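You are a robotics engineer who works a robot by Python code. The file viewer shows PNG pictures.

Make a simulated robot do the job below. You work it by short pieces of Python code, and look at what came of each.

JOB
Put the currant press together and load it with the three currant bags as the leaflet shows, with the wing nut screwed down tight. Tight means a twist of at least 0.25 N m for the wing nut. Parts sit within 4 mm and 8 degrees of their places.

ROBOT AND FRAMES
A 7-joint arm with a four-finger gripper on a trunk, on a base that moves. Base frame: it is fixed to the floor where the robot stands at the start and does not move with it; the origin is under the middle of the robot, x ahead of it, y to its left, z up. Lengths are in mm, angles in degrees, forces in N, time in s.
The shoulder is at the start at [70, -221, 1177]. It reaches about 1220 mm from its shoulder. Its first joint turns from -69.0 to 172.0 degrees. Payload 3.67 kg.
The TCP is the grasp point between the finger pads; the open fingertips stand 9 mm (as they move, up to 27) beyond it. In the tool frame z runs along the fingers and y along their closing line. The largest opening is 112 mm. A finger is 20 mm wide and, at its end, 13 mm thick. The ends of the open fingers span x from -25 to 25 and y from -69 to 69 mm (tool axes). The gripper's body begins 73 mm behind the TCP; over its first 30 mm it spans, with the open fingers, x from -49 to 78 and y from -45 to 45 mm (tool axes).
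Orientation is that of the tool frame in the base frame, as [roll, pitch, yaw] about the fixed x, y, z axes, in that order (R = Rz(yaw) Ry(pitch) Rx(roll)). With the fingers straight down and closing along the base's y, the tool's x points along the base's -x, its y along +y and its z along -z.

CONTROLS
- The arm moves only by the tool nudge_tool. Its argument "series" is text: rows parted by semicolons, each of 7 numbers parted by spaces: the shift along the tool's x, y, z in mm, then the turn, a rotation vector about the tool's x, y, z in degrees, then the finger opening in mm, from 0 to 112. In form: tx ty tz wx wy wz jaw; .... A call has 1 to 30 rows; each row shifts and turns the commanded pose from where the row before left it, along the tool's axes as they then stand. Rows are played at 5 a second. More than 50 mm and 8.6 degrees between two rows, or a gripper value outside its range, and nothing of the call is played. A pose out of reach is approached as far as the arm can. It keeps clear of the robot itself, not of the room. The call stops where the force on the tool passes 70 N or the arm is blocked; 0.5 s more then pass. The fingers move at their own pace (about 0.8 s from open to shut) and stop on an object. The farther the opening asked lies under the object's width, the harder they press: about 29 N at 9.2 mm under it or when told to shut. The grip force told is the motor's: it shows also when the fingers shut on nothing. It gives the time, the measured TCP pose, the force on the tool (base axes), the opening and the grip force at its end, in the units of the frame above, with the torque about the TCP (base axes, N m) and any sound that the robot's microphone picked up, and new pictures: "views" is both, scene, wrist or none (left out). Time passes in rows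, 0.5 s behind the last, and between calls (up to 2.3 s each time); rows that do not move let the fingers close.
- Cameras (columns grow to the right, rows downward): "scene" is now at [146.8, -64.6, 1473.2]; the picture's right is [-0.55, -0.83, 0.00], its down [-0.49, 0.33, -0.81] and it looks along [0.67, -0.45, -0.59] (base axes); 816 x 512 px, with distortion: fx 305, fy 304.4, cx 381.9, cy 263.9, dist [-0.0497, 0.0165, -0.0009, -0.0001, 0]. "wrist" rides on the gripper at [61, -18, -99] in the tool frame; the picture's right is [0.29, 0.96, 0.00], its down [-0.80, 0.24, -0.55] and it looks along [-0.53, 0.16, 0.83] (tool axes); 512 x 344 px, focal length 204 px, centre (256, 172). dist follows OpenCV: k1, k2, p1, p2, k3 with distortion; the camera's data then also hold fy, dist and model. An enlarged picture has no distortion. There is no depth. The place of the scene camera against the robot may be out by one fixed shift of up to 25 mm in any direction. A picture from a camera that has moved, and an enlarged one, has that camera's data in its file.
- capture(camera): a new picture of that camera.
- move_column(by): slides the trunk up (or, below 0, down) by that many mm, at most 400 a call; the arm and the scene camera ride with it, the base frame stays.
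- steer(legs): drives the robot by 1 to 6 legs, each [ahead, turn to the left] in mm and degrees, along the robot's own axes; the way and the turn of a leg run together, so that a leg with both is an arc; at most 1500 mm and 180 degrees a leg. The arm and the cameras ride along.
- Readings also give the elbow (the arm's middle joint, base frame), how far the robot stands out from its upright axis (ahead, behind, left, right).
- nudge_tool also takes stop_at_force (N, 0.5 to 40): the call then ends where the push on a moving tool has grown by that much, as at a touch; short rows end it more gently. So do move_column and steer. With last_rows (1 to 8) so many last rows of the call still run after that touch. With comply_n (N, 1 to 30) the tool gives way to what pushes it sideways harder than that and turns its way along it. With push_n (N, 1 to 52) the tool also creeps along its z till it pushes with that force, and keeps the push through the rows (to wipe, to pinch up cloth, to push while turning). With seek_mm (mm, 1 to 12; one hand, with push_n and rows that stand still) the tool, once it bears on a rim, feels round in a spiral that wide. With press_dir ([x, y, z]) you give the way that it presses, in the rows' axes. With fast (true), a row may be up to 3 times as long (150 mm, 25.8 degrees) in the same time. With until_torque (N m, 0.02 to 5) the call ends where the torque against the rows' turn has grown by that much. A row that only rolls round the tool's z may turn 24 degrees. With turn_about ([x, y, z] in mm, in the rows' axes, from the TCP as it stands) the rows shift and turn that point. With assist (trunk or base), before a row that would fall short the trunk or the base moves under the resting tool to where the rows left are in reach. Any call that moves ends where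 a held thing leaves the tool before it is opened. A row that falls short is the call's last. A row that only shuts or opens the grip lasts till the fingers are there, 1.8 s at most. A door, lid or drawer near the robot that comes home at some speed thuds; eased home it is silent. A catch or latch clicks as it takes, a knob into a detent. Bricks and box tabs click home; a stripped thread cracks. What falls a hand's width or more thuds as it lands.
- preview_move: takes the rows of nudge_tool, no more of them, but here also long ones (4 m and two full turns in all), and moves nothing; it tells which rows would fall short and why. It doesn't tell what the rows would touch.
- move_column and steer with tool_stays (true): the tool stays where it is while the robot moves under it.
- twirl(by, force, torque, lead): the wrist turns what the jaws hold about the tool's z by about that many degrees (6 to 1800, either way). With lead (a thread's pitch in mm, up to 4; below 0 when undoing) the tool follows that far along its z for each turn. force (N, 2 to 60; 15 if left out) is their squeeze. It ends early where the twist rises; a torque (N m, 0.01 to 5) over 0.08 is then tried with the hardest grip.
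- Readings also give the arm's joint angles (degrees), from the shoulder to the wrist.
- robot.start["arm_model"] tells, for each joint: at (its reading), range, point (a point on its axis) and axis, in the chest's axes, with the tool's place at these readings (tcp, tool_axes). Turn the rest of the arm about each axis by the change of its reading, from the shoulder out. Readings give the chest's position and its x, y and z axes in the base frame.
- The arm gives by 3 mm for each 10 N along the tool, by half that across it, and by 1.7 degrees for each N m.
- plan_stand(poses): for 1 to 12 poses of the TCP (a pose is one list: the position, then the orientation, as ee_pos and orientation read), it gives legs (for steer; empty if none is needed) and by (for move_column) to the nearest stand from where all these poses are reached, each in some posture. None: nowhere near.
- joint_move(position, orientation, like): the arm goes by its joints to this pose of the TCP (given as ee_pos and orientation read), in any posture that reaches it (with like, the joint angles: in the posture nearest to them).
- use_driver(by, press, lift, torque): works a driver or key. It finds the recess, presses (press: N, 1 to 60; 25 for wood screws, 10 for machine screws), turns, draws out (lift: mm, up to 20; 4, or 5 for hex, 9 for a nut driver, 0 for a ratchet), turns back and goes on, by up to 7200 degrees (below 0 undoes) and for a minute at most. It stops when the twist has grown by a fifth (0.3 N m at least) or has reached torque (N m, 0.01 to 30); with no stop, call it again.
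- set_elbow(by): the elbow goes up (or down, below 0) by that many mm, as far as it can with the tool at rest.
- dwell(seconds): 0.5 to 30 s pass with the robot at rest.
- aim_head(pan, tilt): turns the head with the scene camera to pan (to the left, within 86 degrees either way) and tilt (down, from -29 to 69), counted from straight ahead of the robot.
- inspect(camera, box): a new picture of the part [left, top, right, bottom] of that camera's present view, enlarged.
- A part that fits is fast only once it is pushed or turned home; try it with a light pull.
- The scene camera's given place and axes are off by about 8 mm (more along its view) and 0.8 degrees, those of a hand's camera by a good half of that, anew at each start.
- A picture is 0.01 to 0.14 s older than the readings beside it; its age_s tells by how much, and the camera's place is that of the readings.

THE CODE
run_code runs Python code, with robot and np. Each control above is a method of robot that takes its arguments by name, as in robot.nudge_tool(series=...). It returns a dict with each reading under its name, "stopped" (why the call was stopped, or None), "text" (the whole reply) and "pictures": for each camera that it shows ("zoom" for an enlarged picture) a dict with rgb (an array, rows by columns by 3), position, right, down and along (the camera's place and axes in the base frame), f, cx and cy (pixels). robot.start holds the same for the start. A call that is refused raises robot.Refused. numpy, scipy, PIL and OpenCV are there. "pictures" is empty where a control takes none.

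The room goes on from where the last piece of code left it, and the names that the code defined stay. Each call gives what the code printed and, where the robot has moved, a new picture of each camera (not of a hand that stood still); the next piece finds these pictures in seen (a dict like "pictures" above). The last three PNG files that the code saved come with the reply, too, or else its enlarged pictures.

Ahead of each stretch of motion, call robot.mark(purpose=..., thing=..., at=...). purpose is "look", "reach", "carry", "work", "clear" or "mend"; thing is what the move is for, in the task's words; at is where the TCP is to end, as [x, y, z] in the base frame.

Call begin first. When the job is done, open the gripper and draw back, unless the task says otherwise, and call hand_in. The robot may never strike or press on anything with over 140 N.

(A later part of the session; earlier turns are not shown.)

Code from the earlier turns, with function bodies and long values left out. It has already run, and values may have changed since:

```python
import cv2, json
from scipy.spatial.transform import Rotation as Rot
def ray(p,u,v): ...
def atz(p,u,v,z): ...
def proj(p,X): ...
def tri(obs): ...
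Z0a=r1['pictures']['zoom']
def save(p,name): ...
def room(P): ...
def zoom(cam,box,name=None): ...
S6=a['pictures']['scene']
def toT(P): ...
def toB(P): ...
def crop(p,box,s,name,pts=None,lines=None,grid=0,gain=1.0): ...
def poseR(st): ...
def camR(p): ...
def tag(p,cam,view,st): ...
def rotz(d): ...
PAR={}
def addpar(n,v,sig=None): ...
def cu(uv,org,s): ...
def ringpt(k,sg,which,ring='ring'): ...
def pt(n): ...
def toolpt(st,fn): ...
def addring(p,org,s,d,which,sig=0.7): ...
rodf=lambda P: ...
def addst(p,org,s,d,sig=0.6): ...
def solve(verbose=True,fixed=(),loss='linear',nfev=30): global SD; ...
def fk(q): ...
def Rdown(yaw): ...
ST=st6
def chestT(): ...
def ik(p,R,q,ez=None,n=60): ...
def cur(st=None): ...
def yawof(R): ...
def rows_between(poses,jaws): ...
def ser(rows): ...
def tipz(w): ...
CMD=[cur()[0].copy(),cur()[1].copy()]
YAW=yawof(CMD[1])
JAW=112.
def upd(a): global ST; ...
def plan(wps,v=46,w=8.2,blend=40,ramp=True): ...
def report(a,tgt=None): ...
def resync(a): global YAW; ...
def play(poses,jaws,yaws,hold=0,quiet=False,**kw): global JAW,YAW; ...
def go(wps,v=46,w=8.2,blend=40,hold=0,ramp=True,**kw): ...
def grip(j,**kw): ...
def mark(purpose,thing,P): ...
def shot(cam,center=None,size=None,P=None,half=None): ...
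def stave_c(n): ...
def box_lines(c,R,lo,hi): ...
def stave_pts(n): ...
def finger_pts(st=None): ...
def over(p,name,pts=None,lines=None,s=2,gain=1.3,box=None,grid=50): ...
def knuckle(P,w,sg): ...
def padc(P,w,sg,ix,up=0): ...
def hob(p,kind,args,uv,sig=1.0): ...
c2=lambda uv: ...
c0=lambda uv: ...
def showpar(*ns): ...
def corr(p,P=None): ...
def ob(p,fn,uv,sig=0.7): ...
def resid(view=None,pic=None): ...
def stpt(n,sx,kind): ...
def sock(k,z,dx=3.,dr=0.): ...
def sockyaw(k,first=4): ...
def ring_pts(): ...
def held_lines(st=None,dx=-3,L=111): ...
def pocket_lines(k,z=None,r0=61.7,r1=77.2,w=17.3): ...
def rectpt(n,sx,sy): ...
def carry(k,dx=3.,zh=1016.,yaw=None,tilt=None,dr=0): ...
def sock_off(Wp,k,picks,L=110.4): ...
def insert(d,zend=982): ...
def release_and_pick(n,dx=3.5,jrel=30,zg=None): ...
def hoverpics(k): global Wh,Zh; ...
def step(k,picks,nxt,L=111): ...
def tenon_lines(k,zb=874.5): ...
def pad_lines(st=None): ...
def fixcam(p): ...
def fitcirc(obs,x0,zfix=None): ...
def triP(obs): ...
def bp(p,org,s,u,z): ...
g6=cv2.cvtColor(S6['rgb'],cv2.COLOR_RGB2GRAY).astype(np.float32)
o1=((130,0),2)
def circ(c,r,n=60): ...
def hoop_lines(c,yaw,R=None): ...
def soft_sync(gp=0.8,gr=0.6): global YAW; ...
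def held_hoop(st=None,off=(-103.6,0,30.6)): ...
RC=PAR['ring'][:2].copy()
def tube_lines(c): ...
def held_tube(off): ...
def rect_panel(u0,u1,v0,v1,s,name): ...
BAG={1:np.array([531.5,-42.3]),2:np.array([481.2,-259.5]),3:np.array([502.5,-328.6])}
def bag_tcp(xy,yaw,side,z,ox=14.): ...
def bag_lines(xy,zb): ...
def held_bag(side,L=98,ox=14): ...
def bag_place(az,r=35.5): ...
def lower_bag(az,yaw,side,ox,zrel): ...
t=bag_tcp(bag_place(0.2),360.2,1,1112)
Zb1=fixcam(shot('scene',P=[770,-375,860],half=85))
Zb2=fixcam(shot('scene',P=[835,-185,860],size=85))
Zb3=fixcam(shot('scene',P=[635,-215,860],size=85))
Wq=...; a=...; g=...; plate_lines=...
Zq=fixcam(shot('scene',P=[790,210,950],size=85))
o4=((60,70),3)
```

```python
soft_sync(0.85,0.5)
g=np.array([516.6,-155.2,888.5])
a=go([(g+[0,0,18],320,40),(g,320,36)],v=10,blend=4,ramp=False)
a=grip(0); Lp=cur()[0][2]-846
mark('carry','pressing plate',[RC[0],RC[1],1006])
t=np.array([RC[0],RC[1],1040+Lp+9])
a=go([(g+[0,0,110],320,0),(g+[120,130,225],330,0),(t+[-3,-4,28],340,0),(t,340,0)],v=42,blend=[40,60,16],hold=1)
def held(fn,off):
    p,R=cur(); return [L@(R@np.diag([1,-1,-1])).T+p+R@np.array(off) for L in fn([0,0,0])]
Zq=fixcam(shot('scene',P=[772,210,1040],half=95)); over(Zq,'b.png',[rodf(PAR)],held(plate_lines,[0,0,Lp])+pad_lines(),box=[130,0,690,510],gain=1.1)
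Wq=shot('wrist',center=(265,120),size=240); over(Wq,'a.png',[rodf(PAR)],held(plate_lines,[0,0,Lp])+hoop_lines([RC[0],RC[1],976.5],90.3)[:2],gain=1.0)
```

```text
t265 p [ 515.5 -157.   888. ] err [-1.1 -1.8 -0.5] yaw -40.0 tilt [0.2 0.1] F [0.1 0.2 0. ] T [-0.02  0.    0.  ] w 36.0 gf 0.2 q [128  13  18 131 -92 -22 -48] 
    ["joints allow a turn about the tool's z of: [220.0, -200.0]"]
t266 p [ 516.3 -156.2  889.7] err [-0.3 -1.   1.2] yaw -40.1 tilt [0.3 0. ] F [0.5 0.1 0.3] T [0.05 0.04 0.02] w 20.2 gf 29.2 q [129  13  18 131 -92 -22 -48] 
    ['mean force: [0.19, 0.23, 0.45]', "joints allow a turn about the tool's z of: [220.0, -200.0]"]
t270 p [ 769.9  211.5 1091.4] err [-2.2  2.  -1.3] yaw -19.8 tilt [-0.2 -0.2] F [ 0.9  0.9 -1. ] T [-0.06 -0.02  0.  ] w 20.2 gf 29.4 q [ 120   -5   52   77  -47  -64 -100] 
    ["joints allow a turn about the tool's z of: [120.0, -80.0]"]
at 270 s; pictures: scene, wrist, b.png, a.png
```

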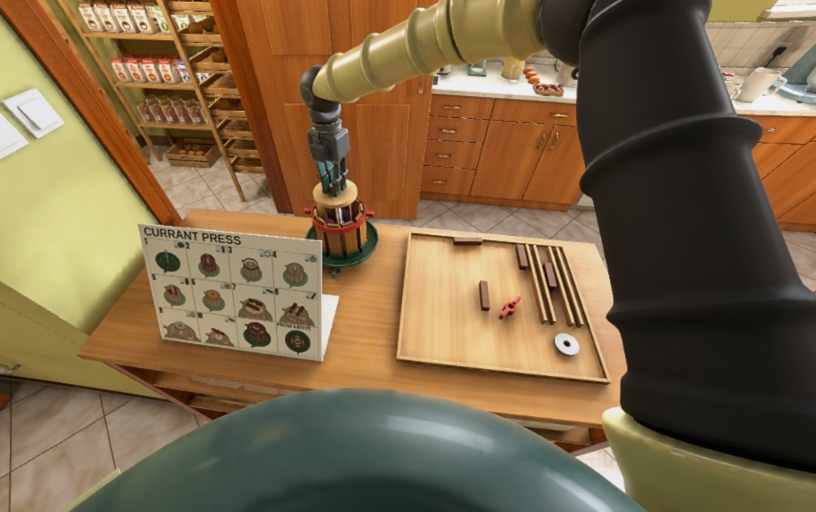

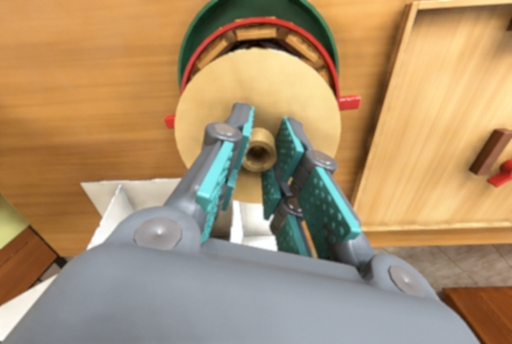

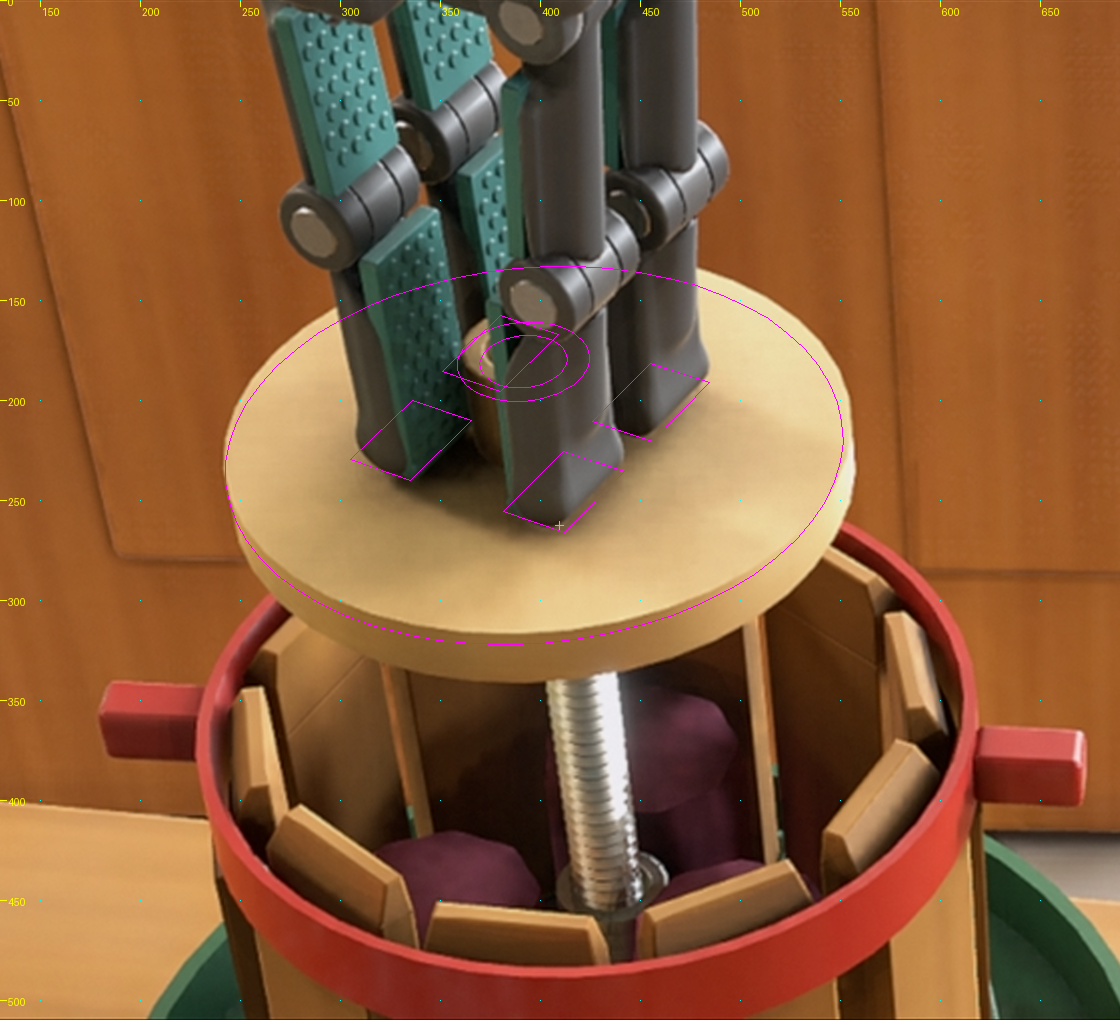

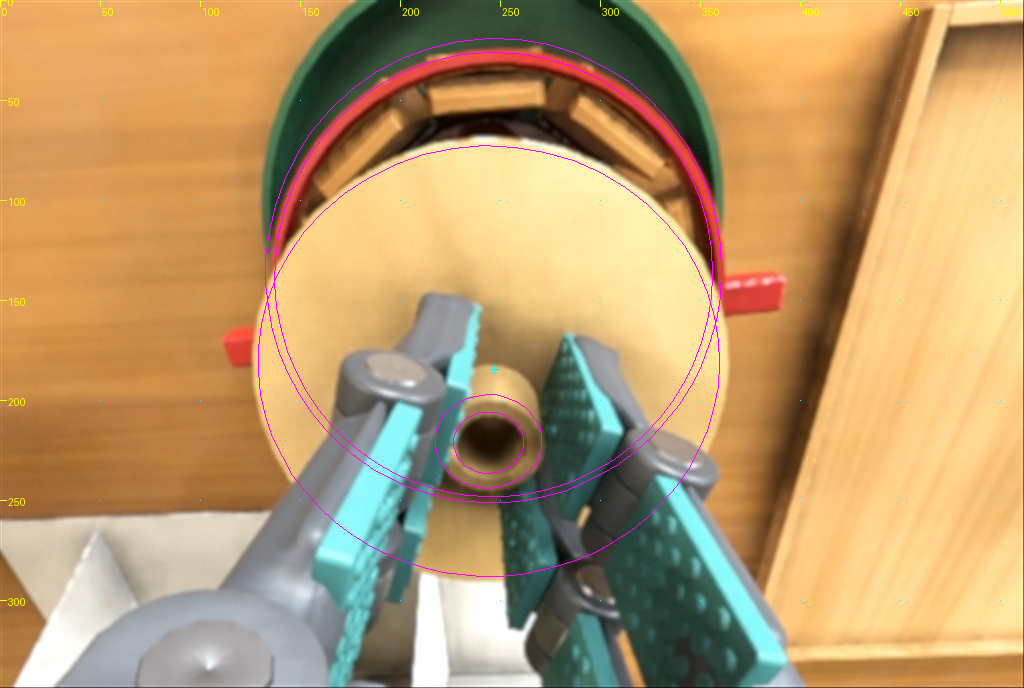

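```python
soft_sync(0.5,0.5); Lp=42.
a=go([([RC[0],RC[1],1087],340,0),([RC[0],RC[1],1000],340,0)],v=5,blend=2,ramp=False,stop_at_force=6)
Zq=fixcam(shot('scene',P=[772,210,990],half=95)); over(Zq,'b.png',[rodf(PAR)],held(plate_lines,[0,0,Lp]),box=[130,0,690,510],gain=1.2,s=1)
print(cur()[0][2]-Lp)
```

```text
t275 p [ 770.3  208.8 1001.4] err [-1.8 -0.8  1.4] yaw -20.0 tilt [-0.  0.] F [0.3 0.1 0.1] T [ 0.06  0.07 -0.02] w 20.2 gf 28.7 q [114  -6  48  78 -50 -58 -98] STOP:stopped in row 19: the force on the tool changed by as much as was asked; the commanded pose now lies on the row's line, as far along as the tool got
    ["joints allow a turn about the tool's z of: [130.0, -80.0]", "stopped in row 19: the force on the tool changed by as much as was asked; the commanded pose now lies on the row's line, as far along as the tool got"]
959.4
at 275 s; pictures: scene, wrist, b.png
```

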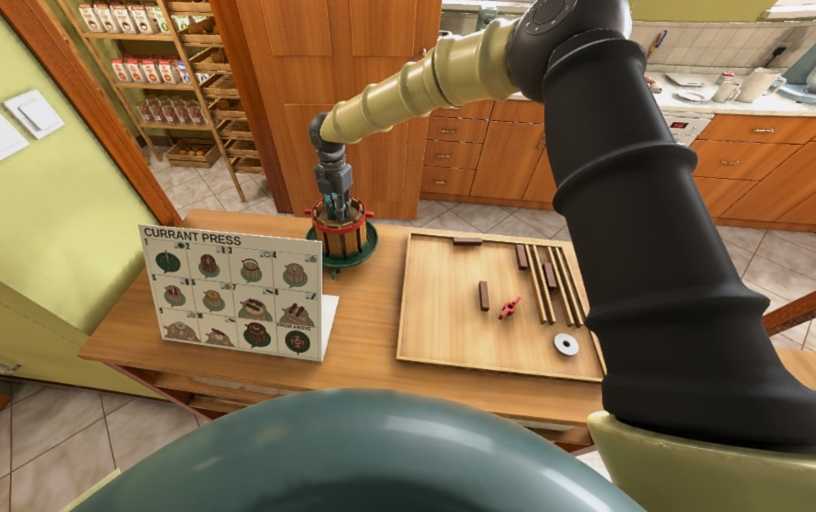

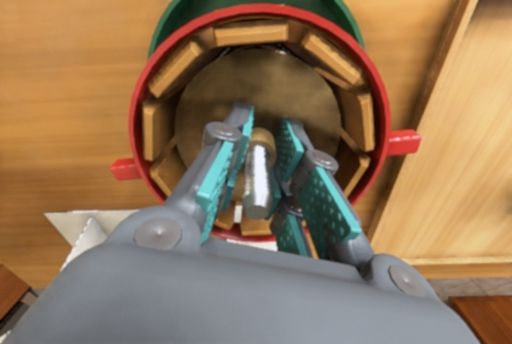

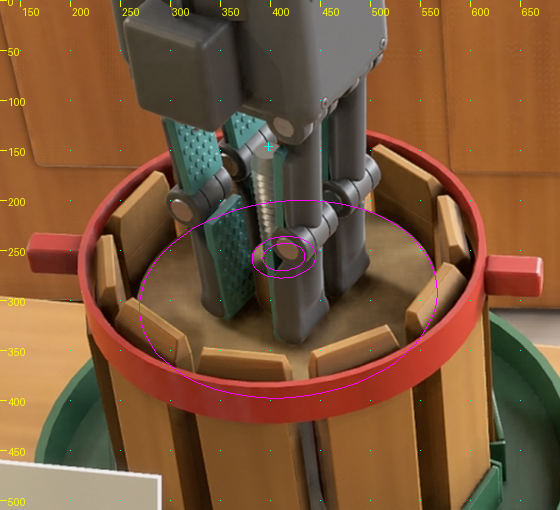

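```python
ZB=865.3
def blk(cs):
    cs=np.array(cs); c=cs.mean(0)[:2]; d=((cs[2]+cs[3])-(cs[0]+cs[1]))[:2]/2
    return np.r_[c,np.degrees(np.arctan2(d[1],d[0])),np.linalg.norm(d)]
ob2=((230,150),3);ob3=((280,110),3)
B4=blk([bp(Zb2,*ob2,u,ZB) for u in((753,257),(774,327),(260,249),(273,321))])
B1=blk([bp(Zb3,*ob3,u,ZB) for u in((361,657),(487,671),(316,190),(435,203))])
B2=blk([bp(Zb1,*o1,u,ZB) for u in((331,556),(443,568),(255,182),(363,194))])
B3=blk([bp(Zb1,*o1,u,ZB) for u in((843,912),(966,929),(747,500),(860,513))])
print(B4,B1,B2,B3, 'rim top',bp(Zb2,*ob2,(900,297),857),bp(Zb2,*ob2,(900,335),846))
def block_lines(b,zb=846): return box_lines(np.array([b[0],b[1],zb]),rotz(b[2]),[-45,-10,0],[45,10,20])
def uvec(yaw): return np.array([np.cos(np.radians(yaw)),np.sin(np.radians(yaw)),0])
p0=CMD[0].copy(); mark('clear','pressing plate',[p0[0],p0[1],1085])
a=play([(p0,CMD[1])]*2,[27,34],[YAW]*2,hold=1)
yb=B4[2]-90+360
ZGB=866-7+tipz(90)+0.8; print(ZGB,yb)
g=np.array([B4[0],B4[1],ZGB])-15*uvec(yb); mark('reach','first block',g)
a=go([([p0[0],p0[1],1060],YAW,36),([p0[0],p0[1]-20,1100],YAW+2,60),([g[0],g[1]+20,990],yb-1,104),([g[0],g[1],945],yb,104),([g[0],g[1],903],yb,104)],blend=[15,30,30,10])
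Wq=shot('wrist',center=(256,130),size=260); over(Wq,'a.png',None,block_lines(B4)+pad_lines(),gain=1.1)
Zq=fixcam(shot('scene',P=[772,210,980],half=95)); over(Zq,'b.png',[rodf(PAR)],plate_lines([RC[0],RC[1],959.4]),box=[130,0,690,510],gain=1.3)
```

```text
[ 840.41 -181.73   96.48   88.47] [ 634.33 -217.15   -0.31   87.69] [ 794.88 -343.84   -0.89   88.45] [ 728.66 -414.31   -2.31   88.32] rim top [ 855.99 -252.86  857.  ] [ 857.6  -256.01  846.  ]
t276 p [ 770.7  208.7 1001.3] err [ 0.4 -0.  -0.1] yaw -20.0 tilt [-0.  0.] F [0.1 0.  0.1] T [ 0.01 -0.02 -0.02] w 33.9 gf 0.1 q [114  -6  48  78 -50 -58 -98] 
    ['mean force: [-0.1, -0.25, 0.08]', "joints allow a turn about the tool's z of: [130.0, -80.0]"]
878.0358862492095 366.47797103479184
t279 p [ 824.8 -185.3  904.3] err [-0.7 -1.9  1.3] yaw 6.4 tilt [-0.2 -0. ] F [ 0.3 -0.4 -0.2] T [-0.04 -0.02  0.02] w 104.2 gf 0.0 q [ 110   26   40   88  -66  -52 -142] 
    ["joints allow a turn about the tool's z of: [360.0, -30.0]"]
at 279 s; pictures: scene, wrist, a.png, b.png
```

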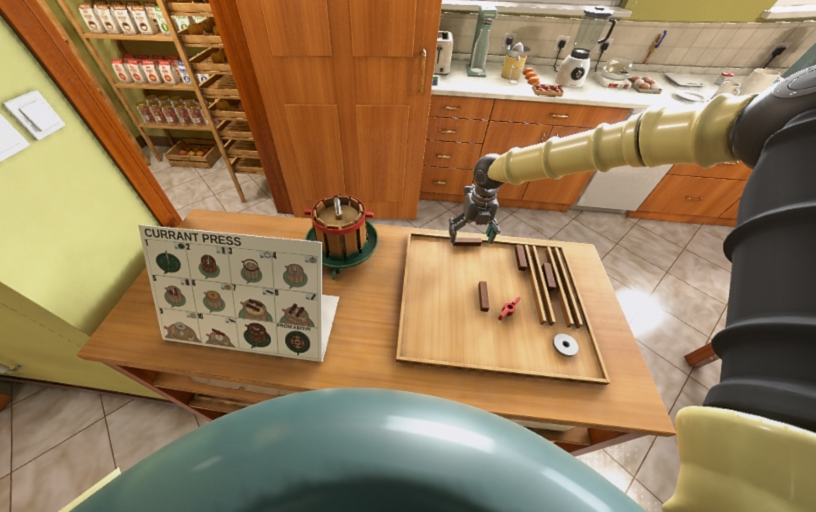

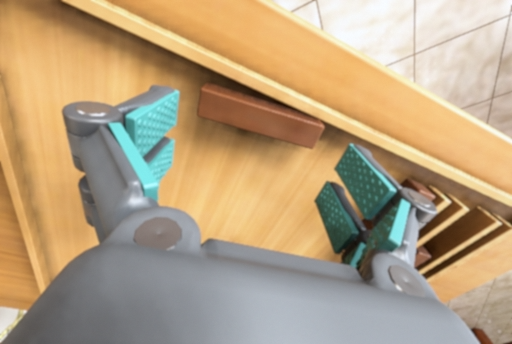

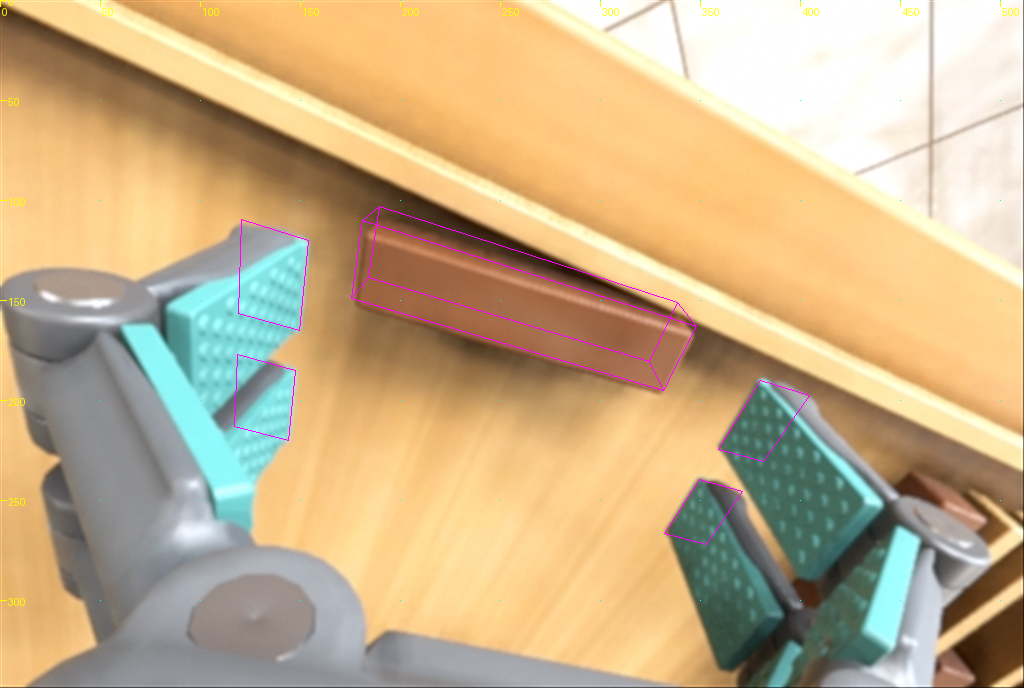

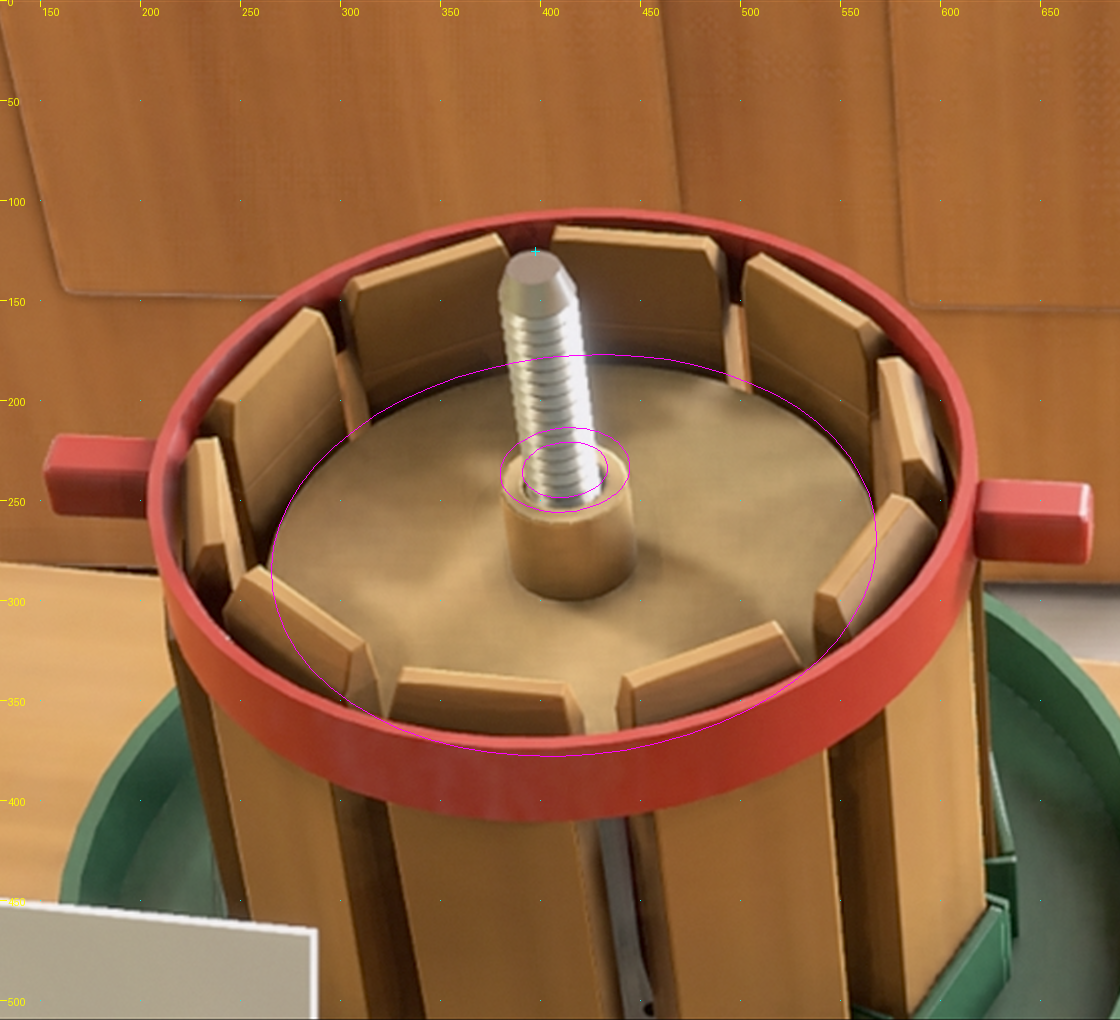

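```python
print(ST['trunk travel left (down, up)'],ST['robot x, y, heading'],ST['head pan, tilt'])
def scene_shift():
    S=robot.capture(camera='scene')['pictures']['scene']
    g=cv2.cvtColor(S['rgb'],cv2.COLOR_RGB2GRAY).astype(np.float32)
    print('cam',S['position']-S6['position'],Rot.from_matrix(camR(S6).T@camR(S)).as_rotvec(degrees=True),'leaflet shift',np.round(cv2.phaseCorrelate(g6[240:360,150:300],g[240:360,150:300])[0],2))
scene_shift()
soft_sync(0.8,0.5)
g=np.array([B4[0]-0.3,B4[1],ZGB])-15*uvec(yb)
a=go([(g+[0,0,15],yb,102),(g,yb,99)],v=8,blend=4,ramp=False)
a=play([tuple(CMD)]*2,[90,82],[YAW]*2,hold=1); Lb=cur()[0][2]-846; print(Lb)
t=np.r_[RC+24*uvec(0.2)[:2],1036]-15*uvec(360.2); mark('carry','first block',[t[0],t[1],1018])
a=go([(g+[0,0,90],yb,82),(g+[-10,120,215],364,82),(t+[0,-4,60],360.2,82),(t,360.2,82)],v=42,blend=[40,60,20],hold=1)
def held_block(ox=15,L=None):
    p,R=cur(); L=L or Lb; return box_lines(p,R,[ox-10,-45,L-20],[ox+10,45,L])
Wq=shot('wrist',center=(256,130),size=260); over(Wq,'a.png',[rodf(PAR)],held_block()+sum([tenon_lines(k)[:4] for k in range(10)],[]),gain=1.2)
Zq=shot('scene',P=[772,210,1000],half=95); over(Zq,'b.png',[rodf(PAR)],held_block(),box=[130,0,690,510],gain=1.3)
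scene_shift()
```

```text
[-717.0, 123.0] [1404.1, -843.7, 154.9] [8.1, 49.9]
cam [0.3 0.5 3.5] [ 0.   -0.01  0.02] leaflet shift [0.42 0.79]
t280 p [ 825.7 -182.5  877.1] err [ 0.5  0.9 -0.9] yaw 6.5 tilt [0.3 0.1] F [ 0.8 -0.3  0.5] T [-0.   -0.02 -0.01] w 99.1 gf 0.1 q [ 108   25   40   87  -66  -51 -142] 
    ["joints allow a turn about the tool's z of: [360.0, -30.0]"]
t281 p [ 826.6 -183.5  878.5] err [ 1.4 -0.   0.5] yaw 6.5 tilt [0.3 0.1] F [0.3 0.  1.5] T [ 0.    0.   -0.01] w 89.9 gf 22.5 q [ 108   25   40   87  -66  -51 -142] 
    ['mean force: [-0.05, 0.14, 0.72]', "joints allow a turn about the tool's z of: [360.0, -30.0]"]
32.5
t285 p [ 782.7  210.  1036.4] err [1.6 0.4 0.4] yaw 0.4 tilt [0.3 0.2] F [-0.6  0.2 -1. ] T [0.02 0.04 0.03] w 89.9 gf 21.5 q [ 114   -5   52   76  -52  -62 -119] 
    ["joints allow a turn about the tool's z of: [150.0, -60.0]"]
cam [-0.4  0.4  1.2] [-0.02 -0.02 -0.  ] leaflet shift [0.1  0.29]
at 285 s; pictures: scene, wrist, a.png, b.png
```

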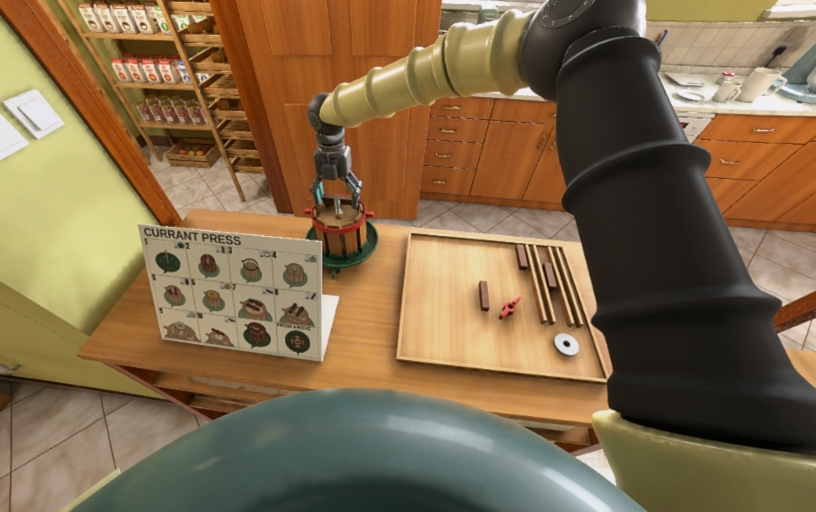

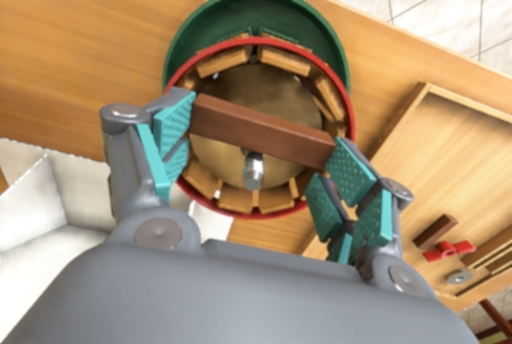

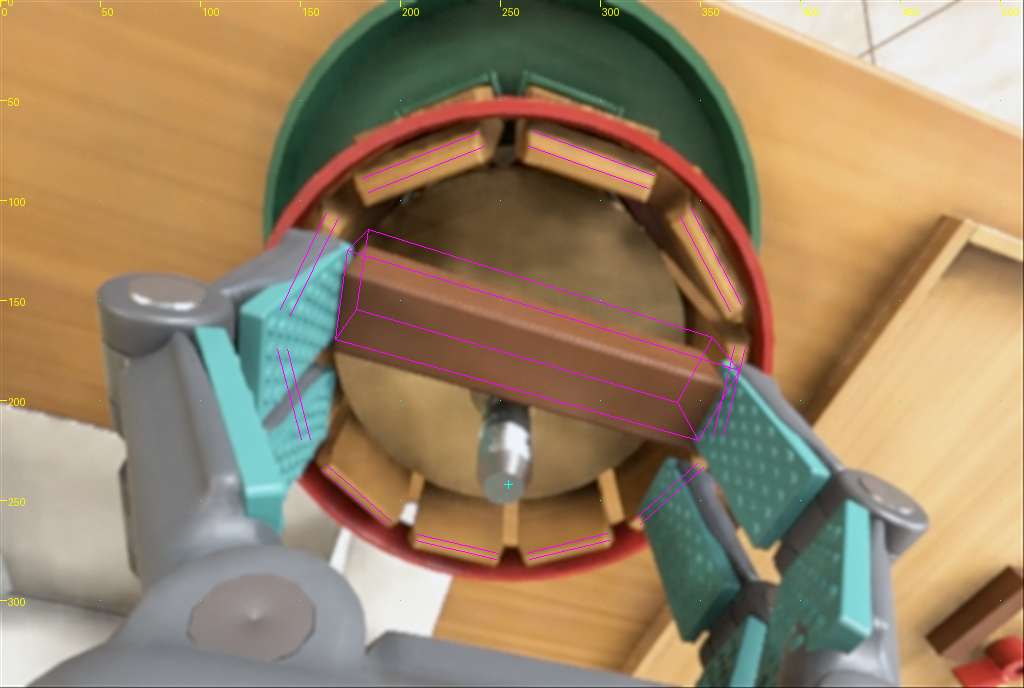

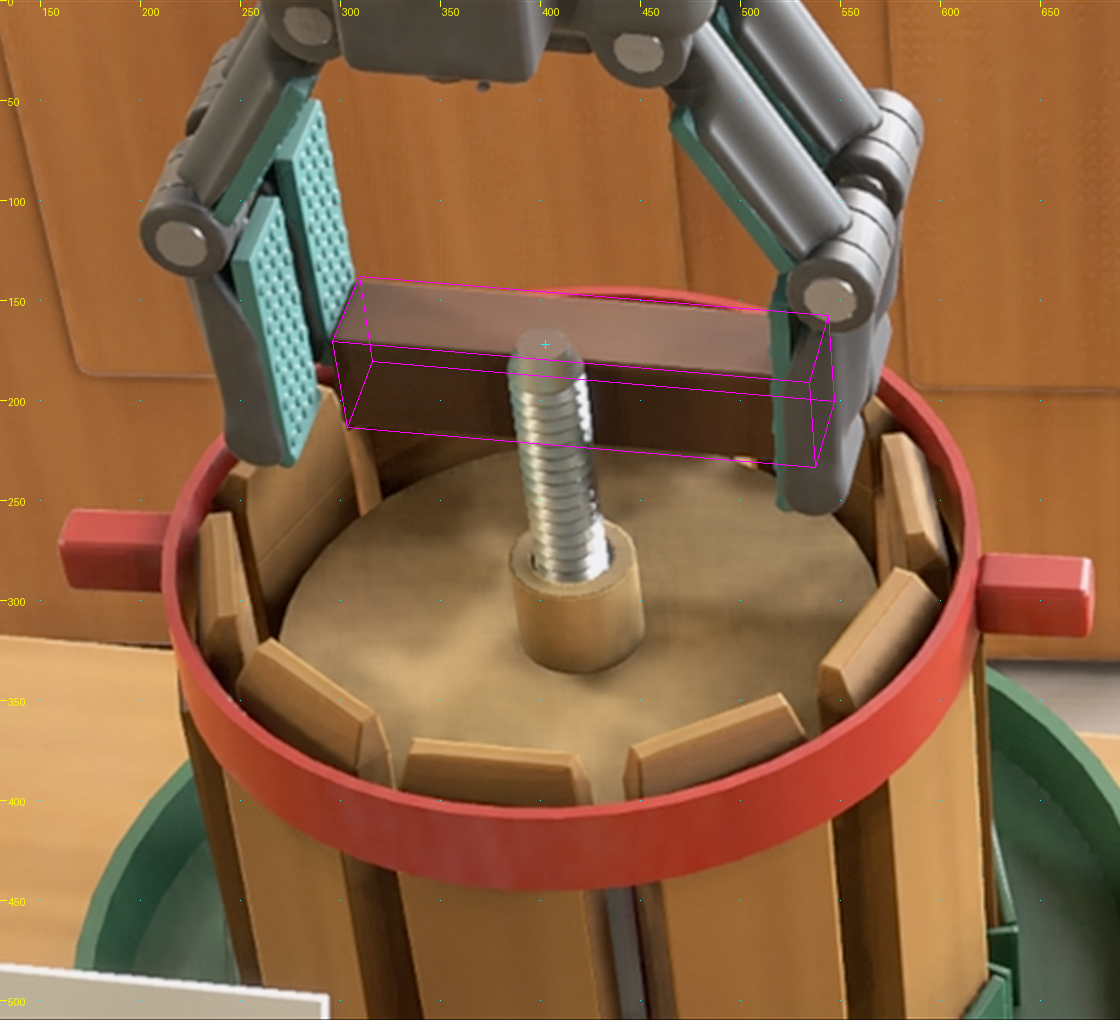

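```python
def lower_block(xy,yaw,ox,z,jrel=97):
    soft_sync(0.8,0.5)
    t=np.r_[xy,z]-ox*uvec(yaw)
    a=go([(t+[0,0,12],yaw,JAW),(t,yaw,JAW)],v=4,blend=3,ramp=False,stop_at_force=3)
    return a
a=lower_block(RC+24*uvec(0.2)[:2],360.2,14.4,1017.5)
assert cur()[0][2]<1022
p0=CMD[0].copy(); mark('clear','first block',[p0[0],p0[1],1085])
a=play([(p0,CMD[1])]*2,[91,97],[YAW]*2,hold=1)
yb=B1[2]+270
g=np.array([B1[0],B1[1],ZGB])+15*uvec(yb); mark('reach','second block',g)
a=go([([p0[0],p0[1],1050],YAW,97),([p0[0],p0[1]-20,1090],YAW-3,100),([g[0]+5,g[1]+20,990],yb+3,104),([g[0],g[1],945],yb,104),([g[0],g[1],903],yb,104)],blend=[15,30,30,10])
Wq=shot('wrist',center=(256,150),size=260); over(Wq,'a.png',None,block_lines(B1)+pad_lines(),gain=1.1)
def target_blocks(n):
    L=[]
    for i,(c,yw,z) in enumerate([(RC+[24,0],90.2,971.4),(RC-[24,0],90.2,971.4),(RC+[0,24],0.2,991.4),(RC-[0,24],0.2,991.4)][:n]): L+=block_lines([c[0],c[1],yw],z)
    return L
Zq=shot('scene',P=[772,210,980],half=95); over(Zq,'b.png',[rodf(PAR)],target_blocks(1),box=[130,0,690,510],gain=1.4)
```

```text
t287 p [ 781.1  211.7 1018.6] err [-0.6  2.1  1.1] yaw 0.3 tilt [0.3 0.1] F [0.7 0.4 1.2] T [ 0.04 -0.07  0.  ] w 89.9 gf 21.6 q [ 114   -5   51   76  -52  -61 -119] STOP:stopped in row 5: the force on the tool changed by as much as was asked; the commanded pose now lies on the row's line, as far along as the tool got
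    ["joints allow a turn about the tool's z of: [140.0, -60.0]", "stopped in row 5: the force on the tool changed by as much as was asked; the commanded pose now lies on the row's line, as far along as the tool got"]
t288 p [ 780.9  210.4 1018.5] err [-0.2 -1.3 -0.1] yaw 0.3 tilt [0.1 0.2] F [-0.1 -0.3 -0.1] T [-0.02  0.01 -0.01] w 97.0 gf 0.2 q [ 114   -5   51   76  -52  -61 -119] 
    ['mean force: [0.12, 0.0, 0.17]', "joints allow a turn about the tool's z of: [140.0, -60.0]"]
t292 p [ 633.6 -230.5  904.2] err [-0.6  1.6  1.2] yaw -90.6 tilt [-0.2 -0.3] F [ 1.1 -0.2 -0.6] T [-0.01  0.02  0.  ] w 104.0 gf 0.0 q [130  12   9 118 -50 -19 -46] 
    ["joints allow a turn about the tool's z of: [250.0, -140.0]"]
at 292 s; pictures: scene, wrist, a.png, b.png
```

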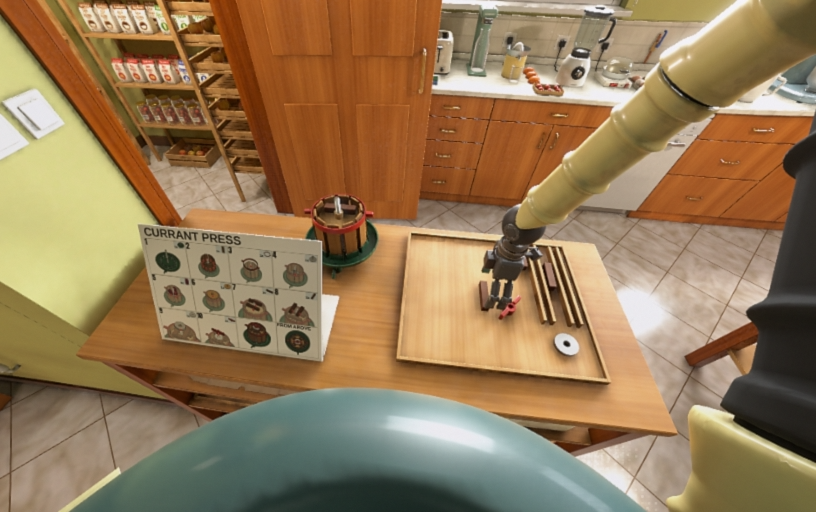

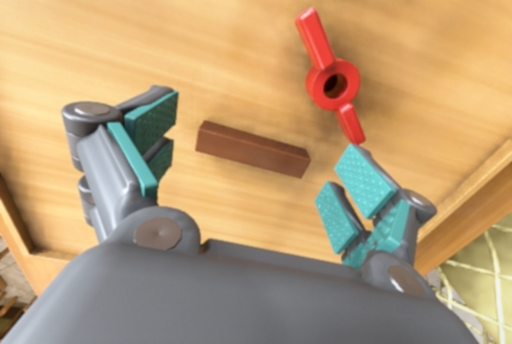

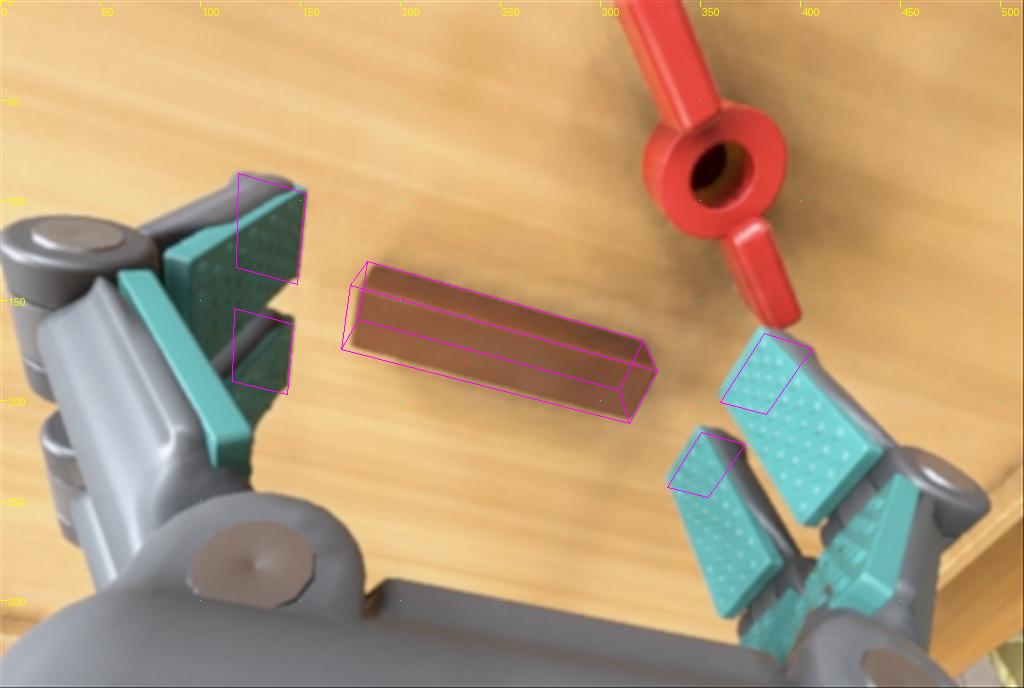

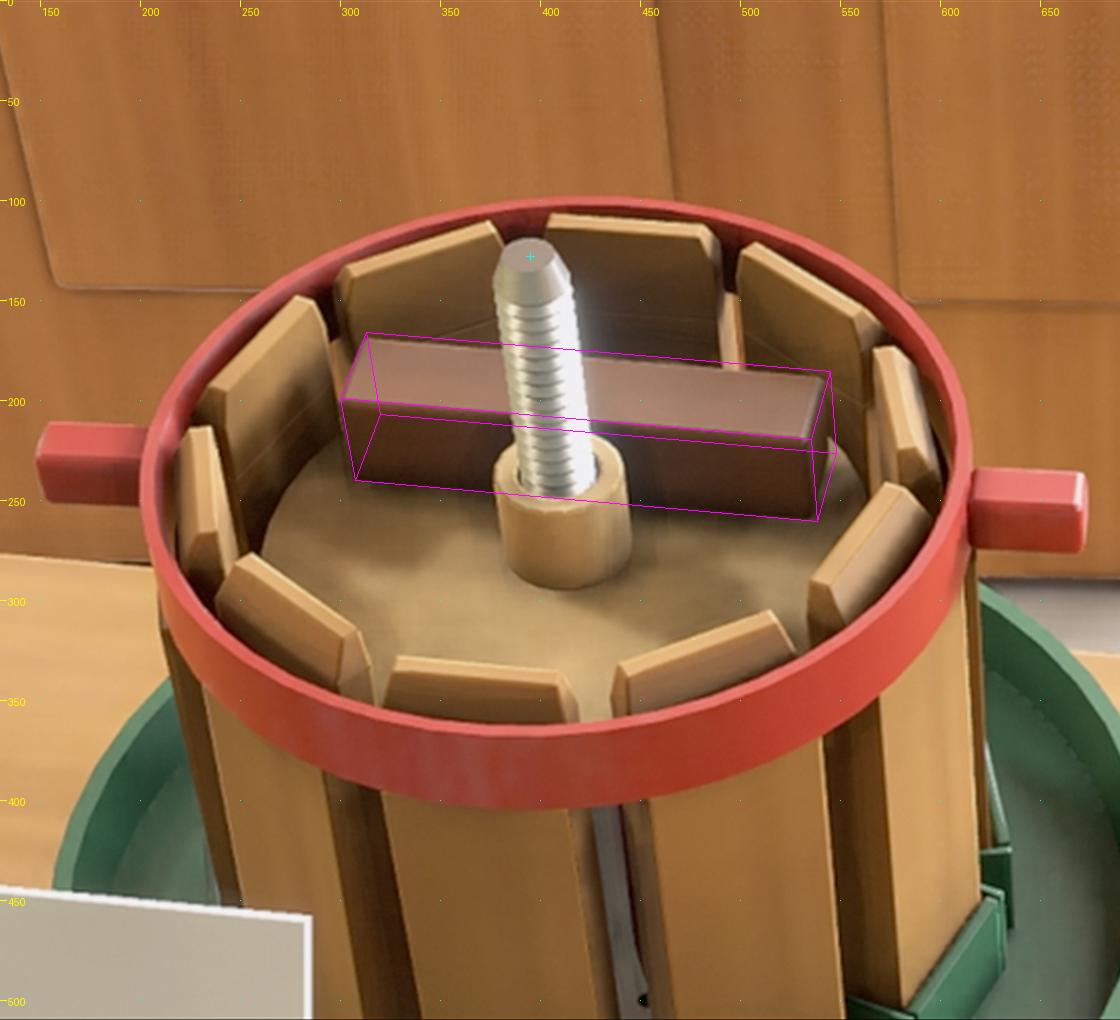

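```python
print('wing end',bp(Wq,(0,0),2,(785,325),872))
Wnut=Wq
soft_sync(0.8,0.5)
g=np.array([B1[0]-0.5,B1[1]+0.3,ZGB])-15*uvec(yb); mark('reach','second block',g)
a=go([(g+[0,0,22],yb,102),(g,yb,99)],v=12,blend=8,ramp=False)
a=play([tuple(CMD)]*2,[90,82],[YAW]*2,hold=1); Lb=cur()[0][2]-846; print(Lb)
t=np.r_[RC-24*uvec(0.2)[:2],1036]-15*uvec(360.2); mark('carry','second block',[t[0],t[1],1018])
a=go([(g+[0,0,90],yb,82),(g+[40,120,215],300,82),(t+[0,-4,60],358,82),(t,360.2,82)],v=42,blend=[40,60,20],hold=1)
Wq=shot('wrist',center=(256,130),size=260); over(Wq,'a.png',[rodf(PAR)],held_block()+target_blocks(1),gain=1.2)
Zq=shot('scene',P=[772,210,1000],half=95); over(Zq,'b.png',[rodf(PAR)],held_block(),box=[130,0,690,510],gain=1.3)
```

```text
wing end [ 565.47 -252.65  872.  ]
t294 p [ 632.9 -204.9  877.9] err [-1.  -3.  -0.1] yaw -90.2 tilt [-0.2 -0.1] F [ 0.3  0.1 -0.5] T [-0.02  0.04 -0.02] w 99.3 gf 0.1 q [127   9  10 116 -49 -17 -44] 
    ["joints allow a turn about the tool's z of: [250.0, -150.0]"]
t294 p [ 634.1 -202.8  879.1] err [ 0.2 -1.   1.1] yaw -90.2 tilt [-0.2 -0.1] F [-0.3  0.2  0.4] T [ 0.01 -0.02  0.04] w 90.1 gf 21.5 q [127   9  10 116 -49 -17 -44] 
    ['mean force: [0.02, -0.29, 0.05]', "joints allow a turn about the tool's z of: [250.0, -150.0]"]
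33.10000000000002
t299 p [ 733.   204.9 1034.8] err [-0.  -4.5 -1.2] yaw -0.1 tilt [-0.5  0.1] F [-0.3  0.3  0.4] T [ 0.01 -0.02 -0.03] w 90.1 gf 21.8 q [ 118   -4   52   84  -52  -59 -114] 
    ["joints allow a turn about the tool's z of: [120.0, -60.0]"]
at 299 s; pictures: scene, wrist, a.png, b.png
```

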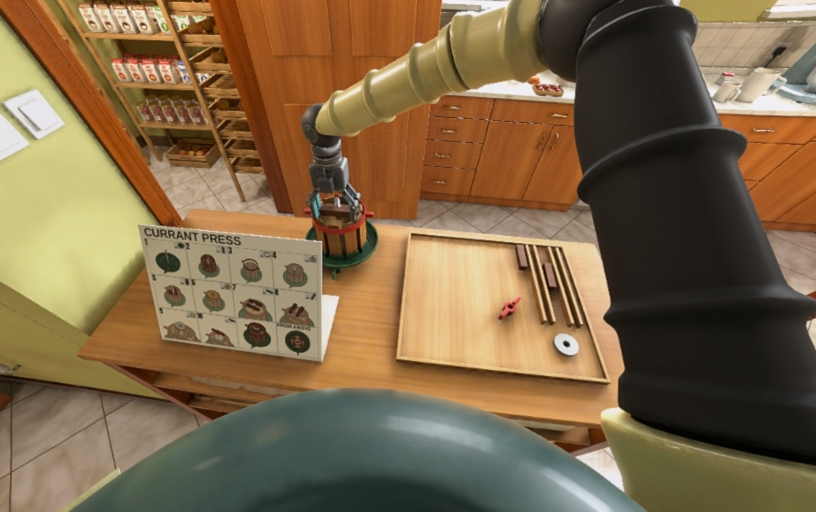

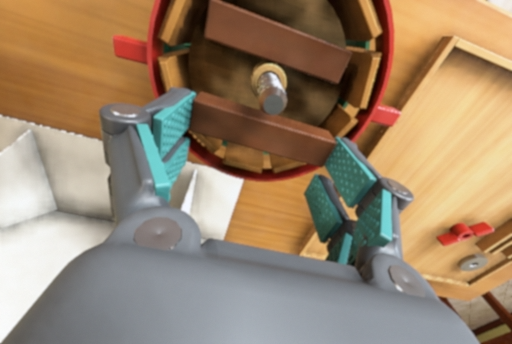

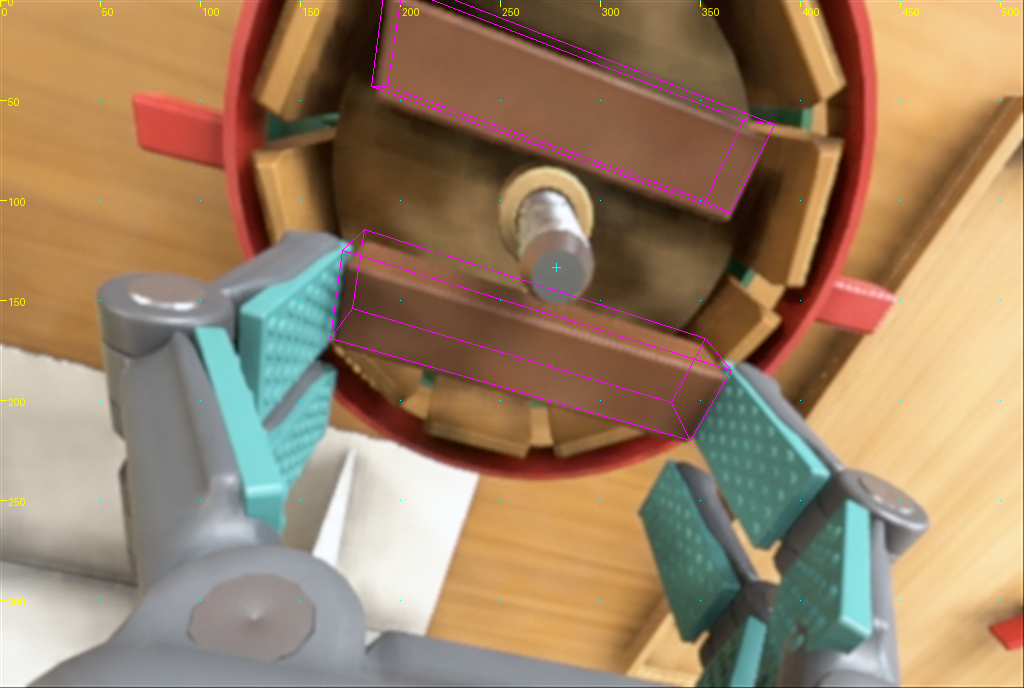

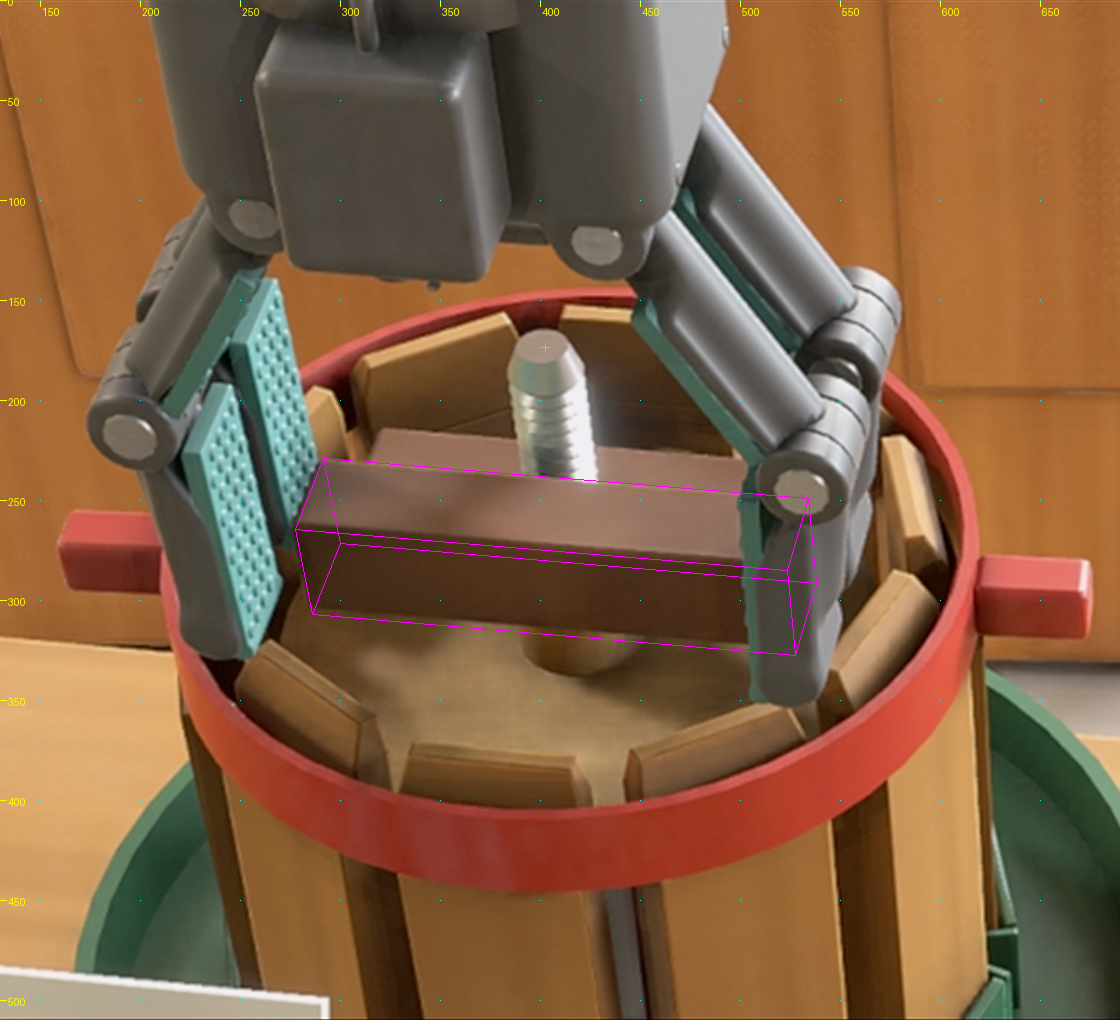

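```python
soft_sync(0.5,0.2)
a=lower_block(RC-24.2*uvec(0.2)[:2]+[0,-0.5],360.2,15.2,1018)
assert cur()[0][2]<1022
p0=CMD[0].copy(); mark('clear','second block',[p0[0],p0[1],1085])
a=play([(p0,CMD[1])]*2,[91,97],[YAW]*2,hold=1)
yb=B2[2]+270
g=np.array([B2[0],B2[1],ZGB])-15*uvec(yb); mark('reach','third block',g)
a=go([([p0[0],p0[1],1050],YAW,97),([p0[0],p0[1]-20,1090],YAW-3,100),([g[0],g[1]+20,990],yb+3,104),([g[0],g[1],945],yb,104),([g[0],g[1],903],yb,104)],blend=[15,30,30,10])
Wq=shot('wrist',center=(256,130),size=260); over(Wq,'a.png',None,block_lines(B2)+block_lines(B3)+pad_lines(),gain=1.1)
Zq=shot('scene',P=[772,210,980],half=95); over(Zq,'b.png',[rodf(PAR)],target_blocks(2),box=[130,0,690,510],gain=1.4)
```

```text
t300 p [ 733.5  209.2 1018.9] err [0.8 0.3 0.9] yaw 0.4 tilt [0. 0.] F [-0.7  0.8 -0.4] T [-0.01  0.01  0.02] w 90.1 gf 22.0 q [ 117   -4   51   84  -53  -58 -114] 
    ["joints allow a turn about the tool's z of: [130.0, -60.0]"]
t301 p [ 733.   209.4 1019.2] err [0.3 0.5 1.2] yaw 0.4 tilt [0. 0.] F [-0.7  0.3 -0.3] T [-0.    0.01  0.  ] w 97.1 gf 0.1 q [ 117   -4   51   84  -53  -58 -114] 
    ['mean force: [0.08, 0.02, -0.06]', "joints allow a turn about the tool's z of: [130.0, -60.0]"]
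t306 p [ 796.7 -326.9  901.5] err [ 1.5  1.9 -1.5] yaw -90.6 tilt [ 0.2 -0.1] F [ 0.2 -0.6  0.3] T [ 0.04 -0.01 -0.02] w 104.0 gf 0.1 q [120  26  17  92 -47 -39 -64] 
    ["joints allow a turn about the tool's z of: [310.0, -120.0]"]
at 306 s; pictures: scene, wrist, a.png, b.png
```

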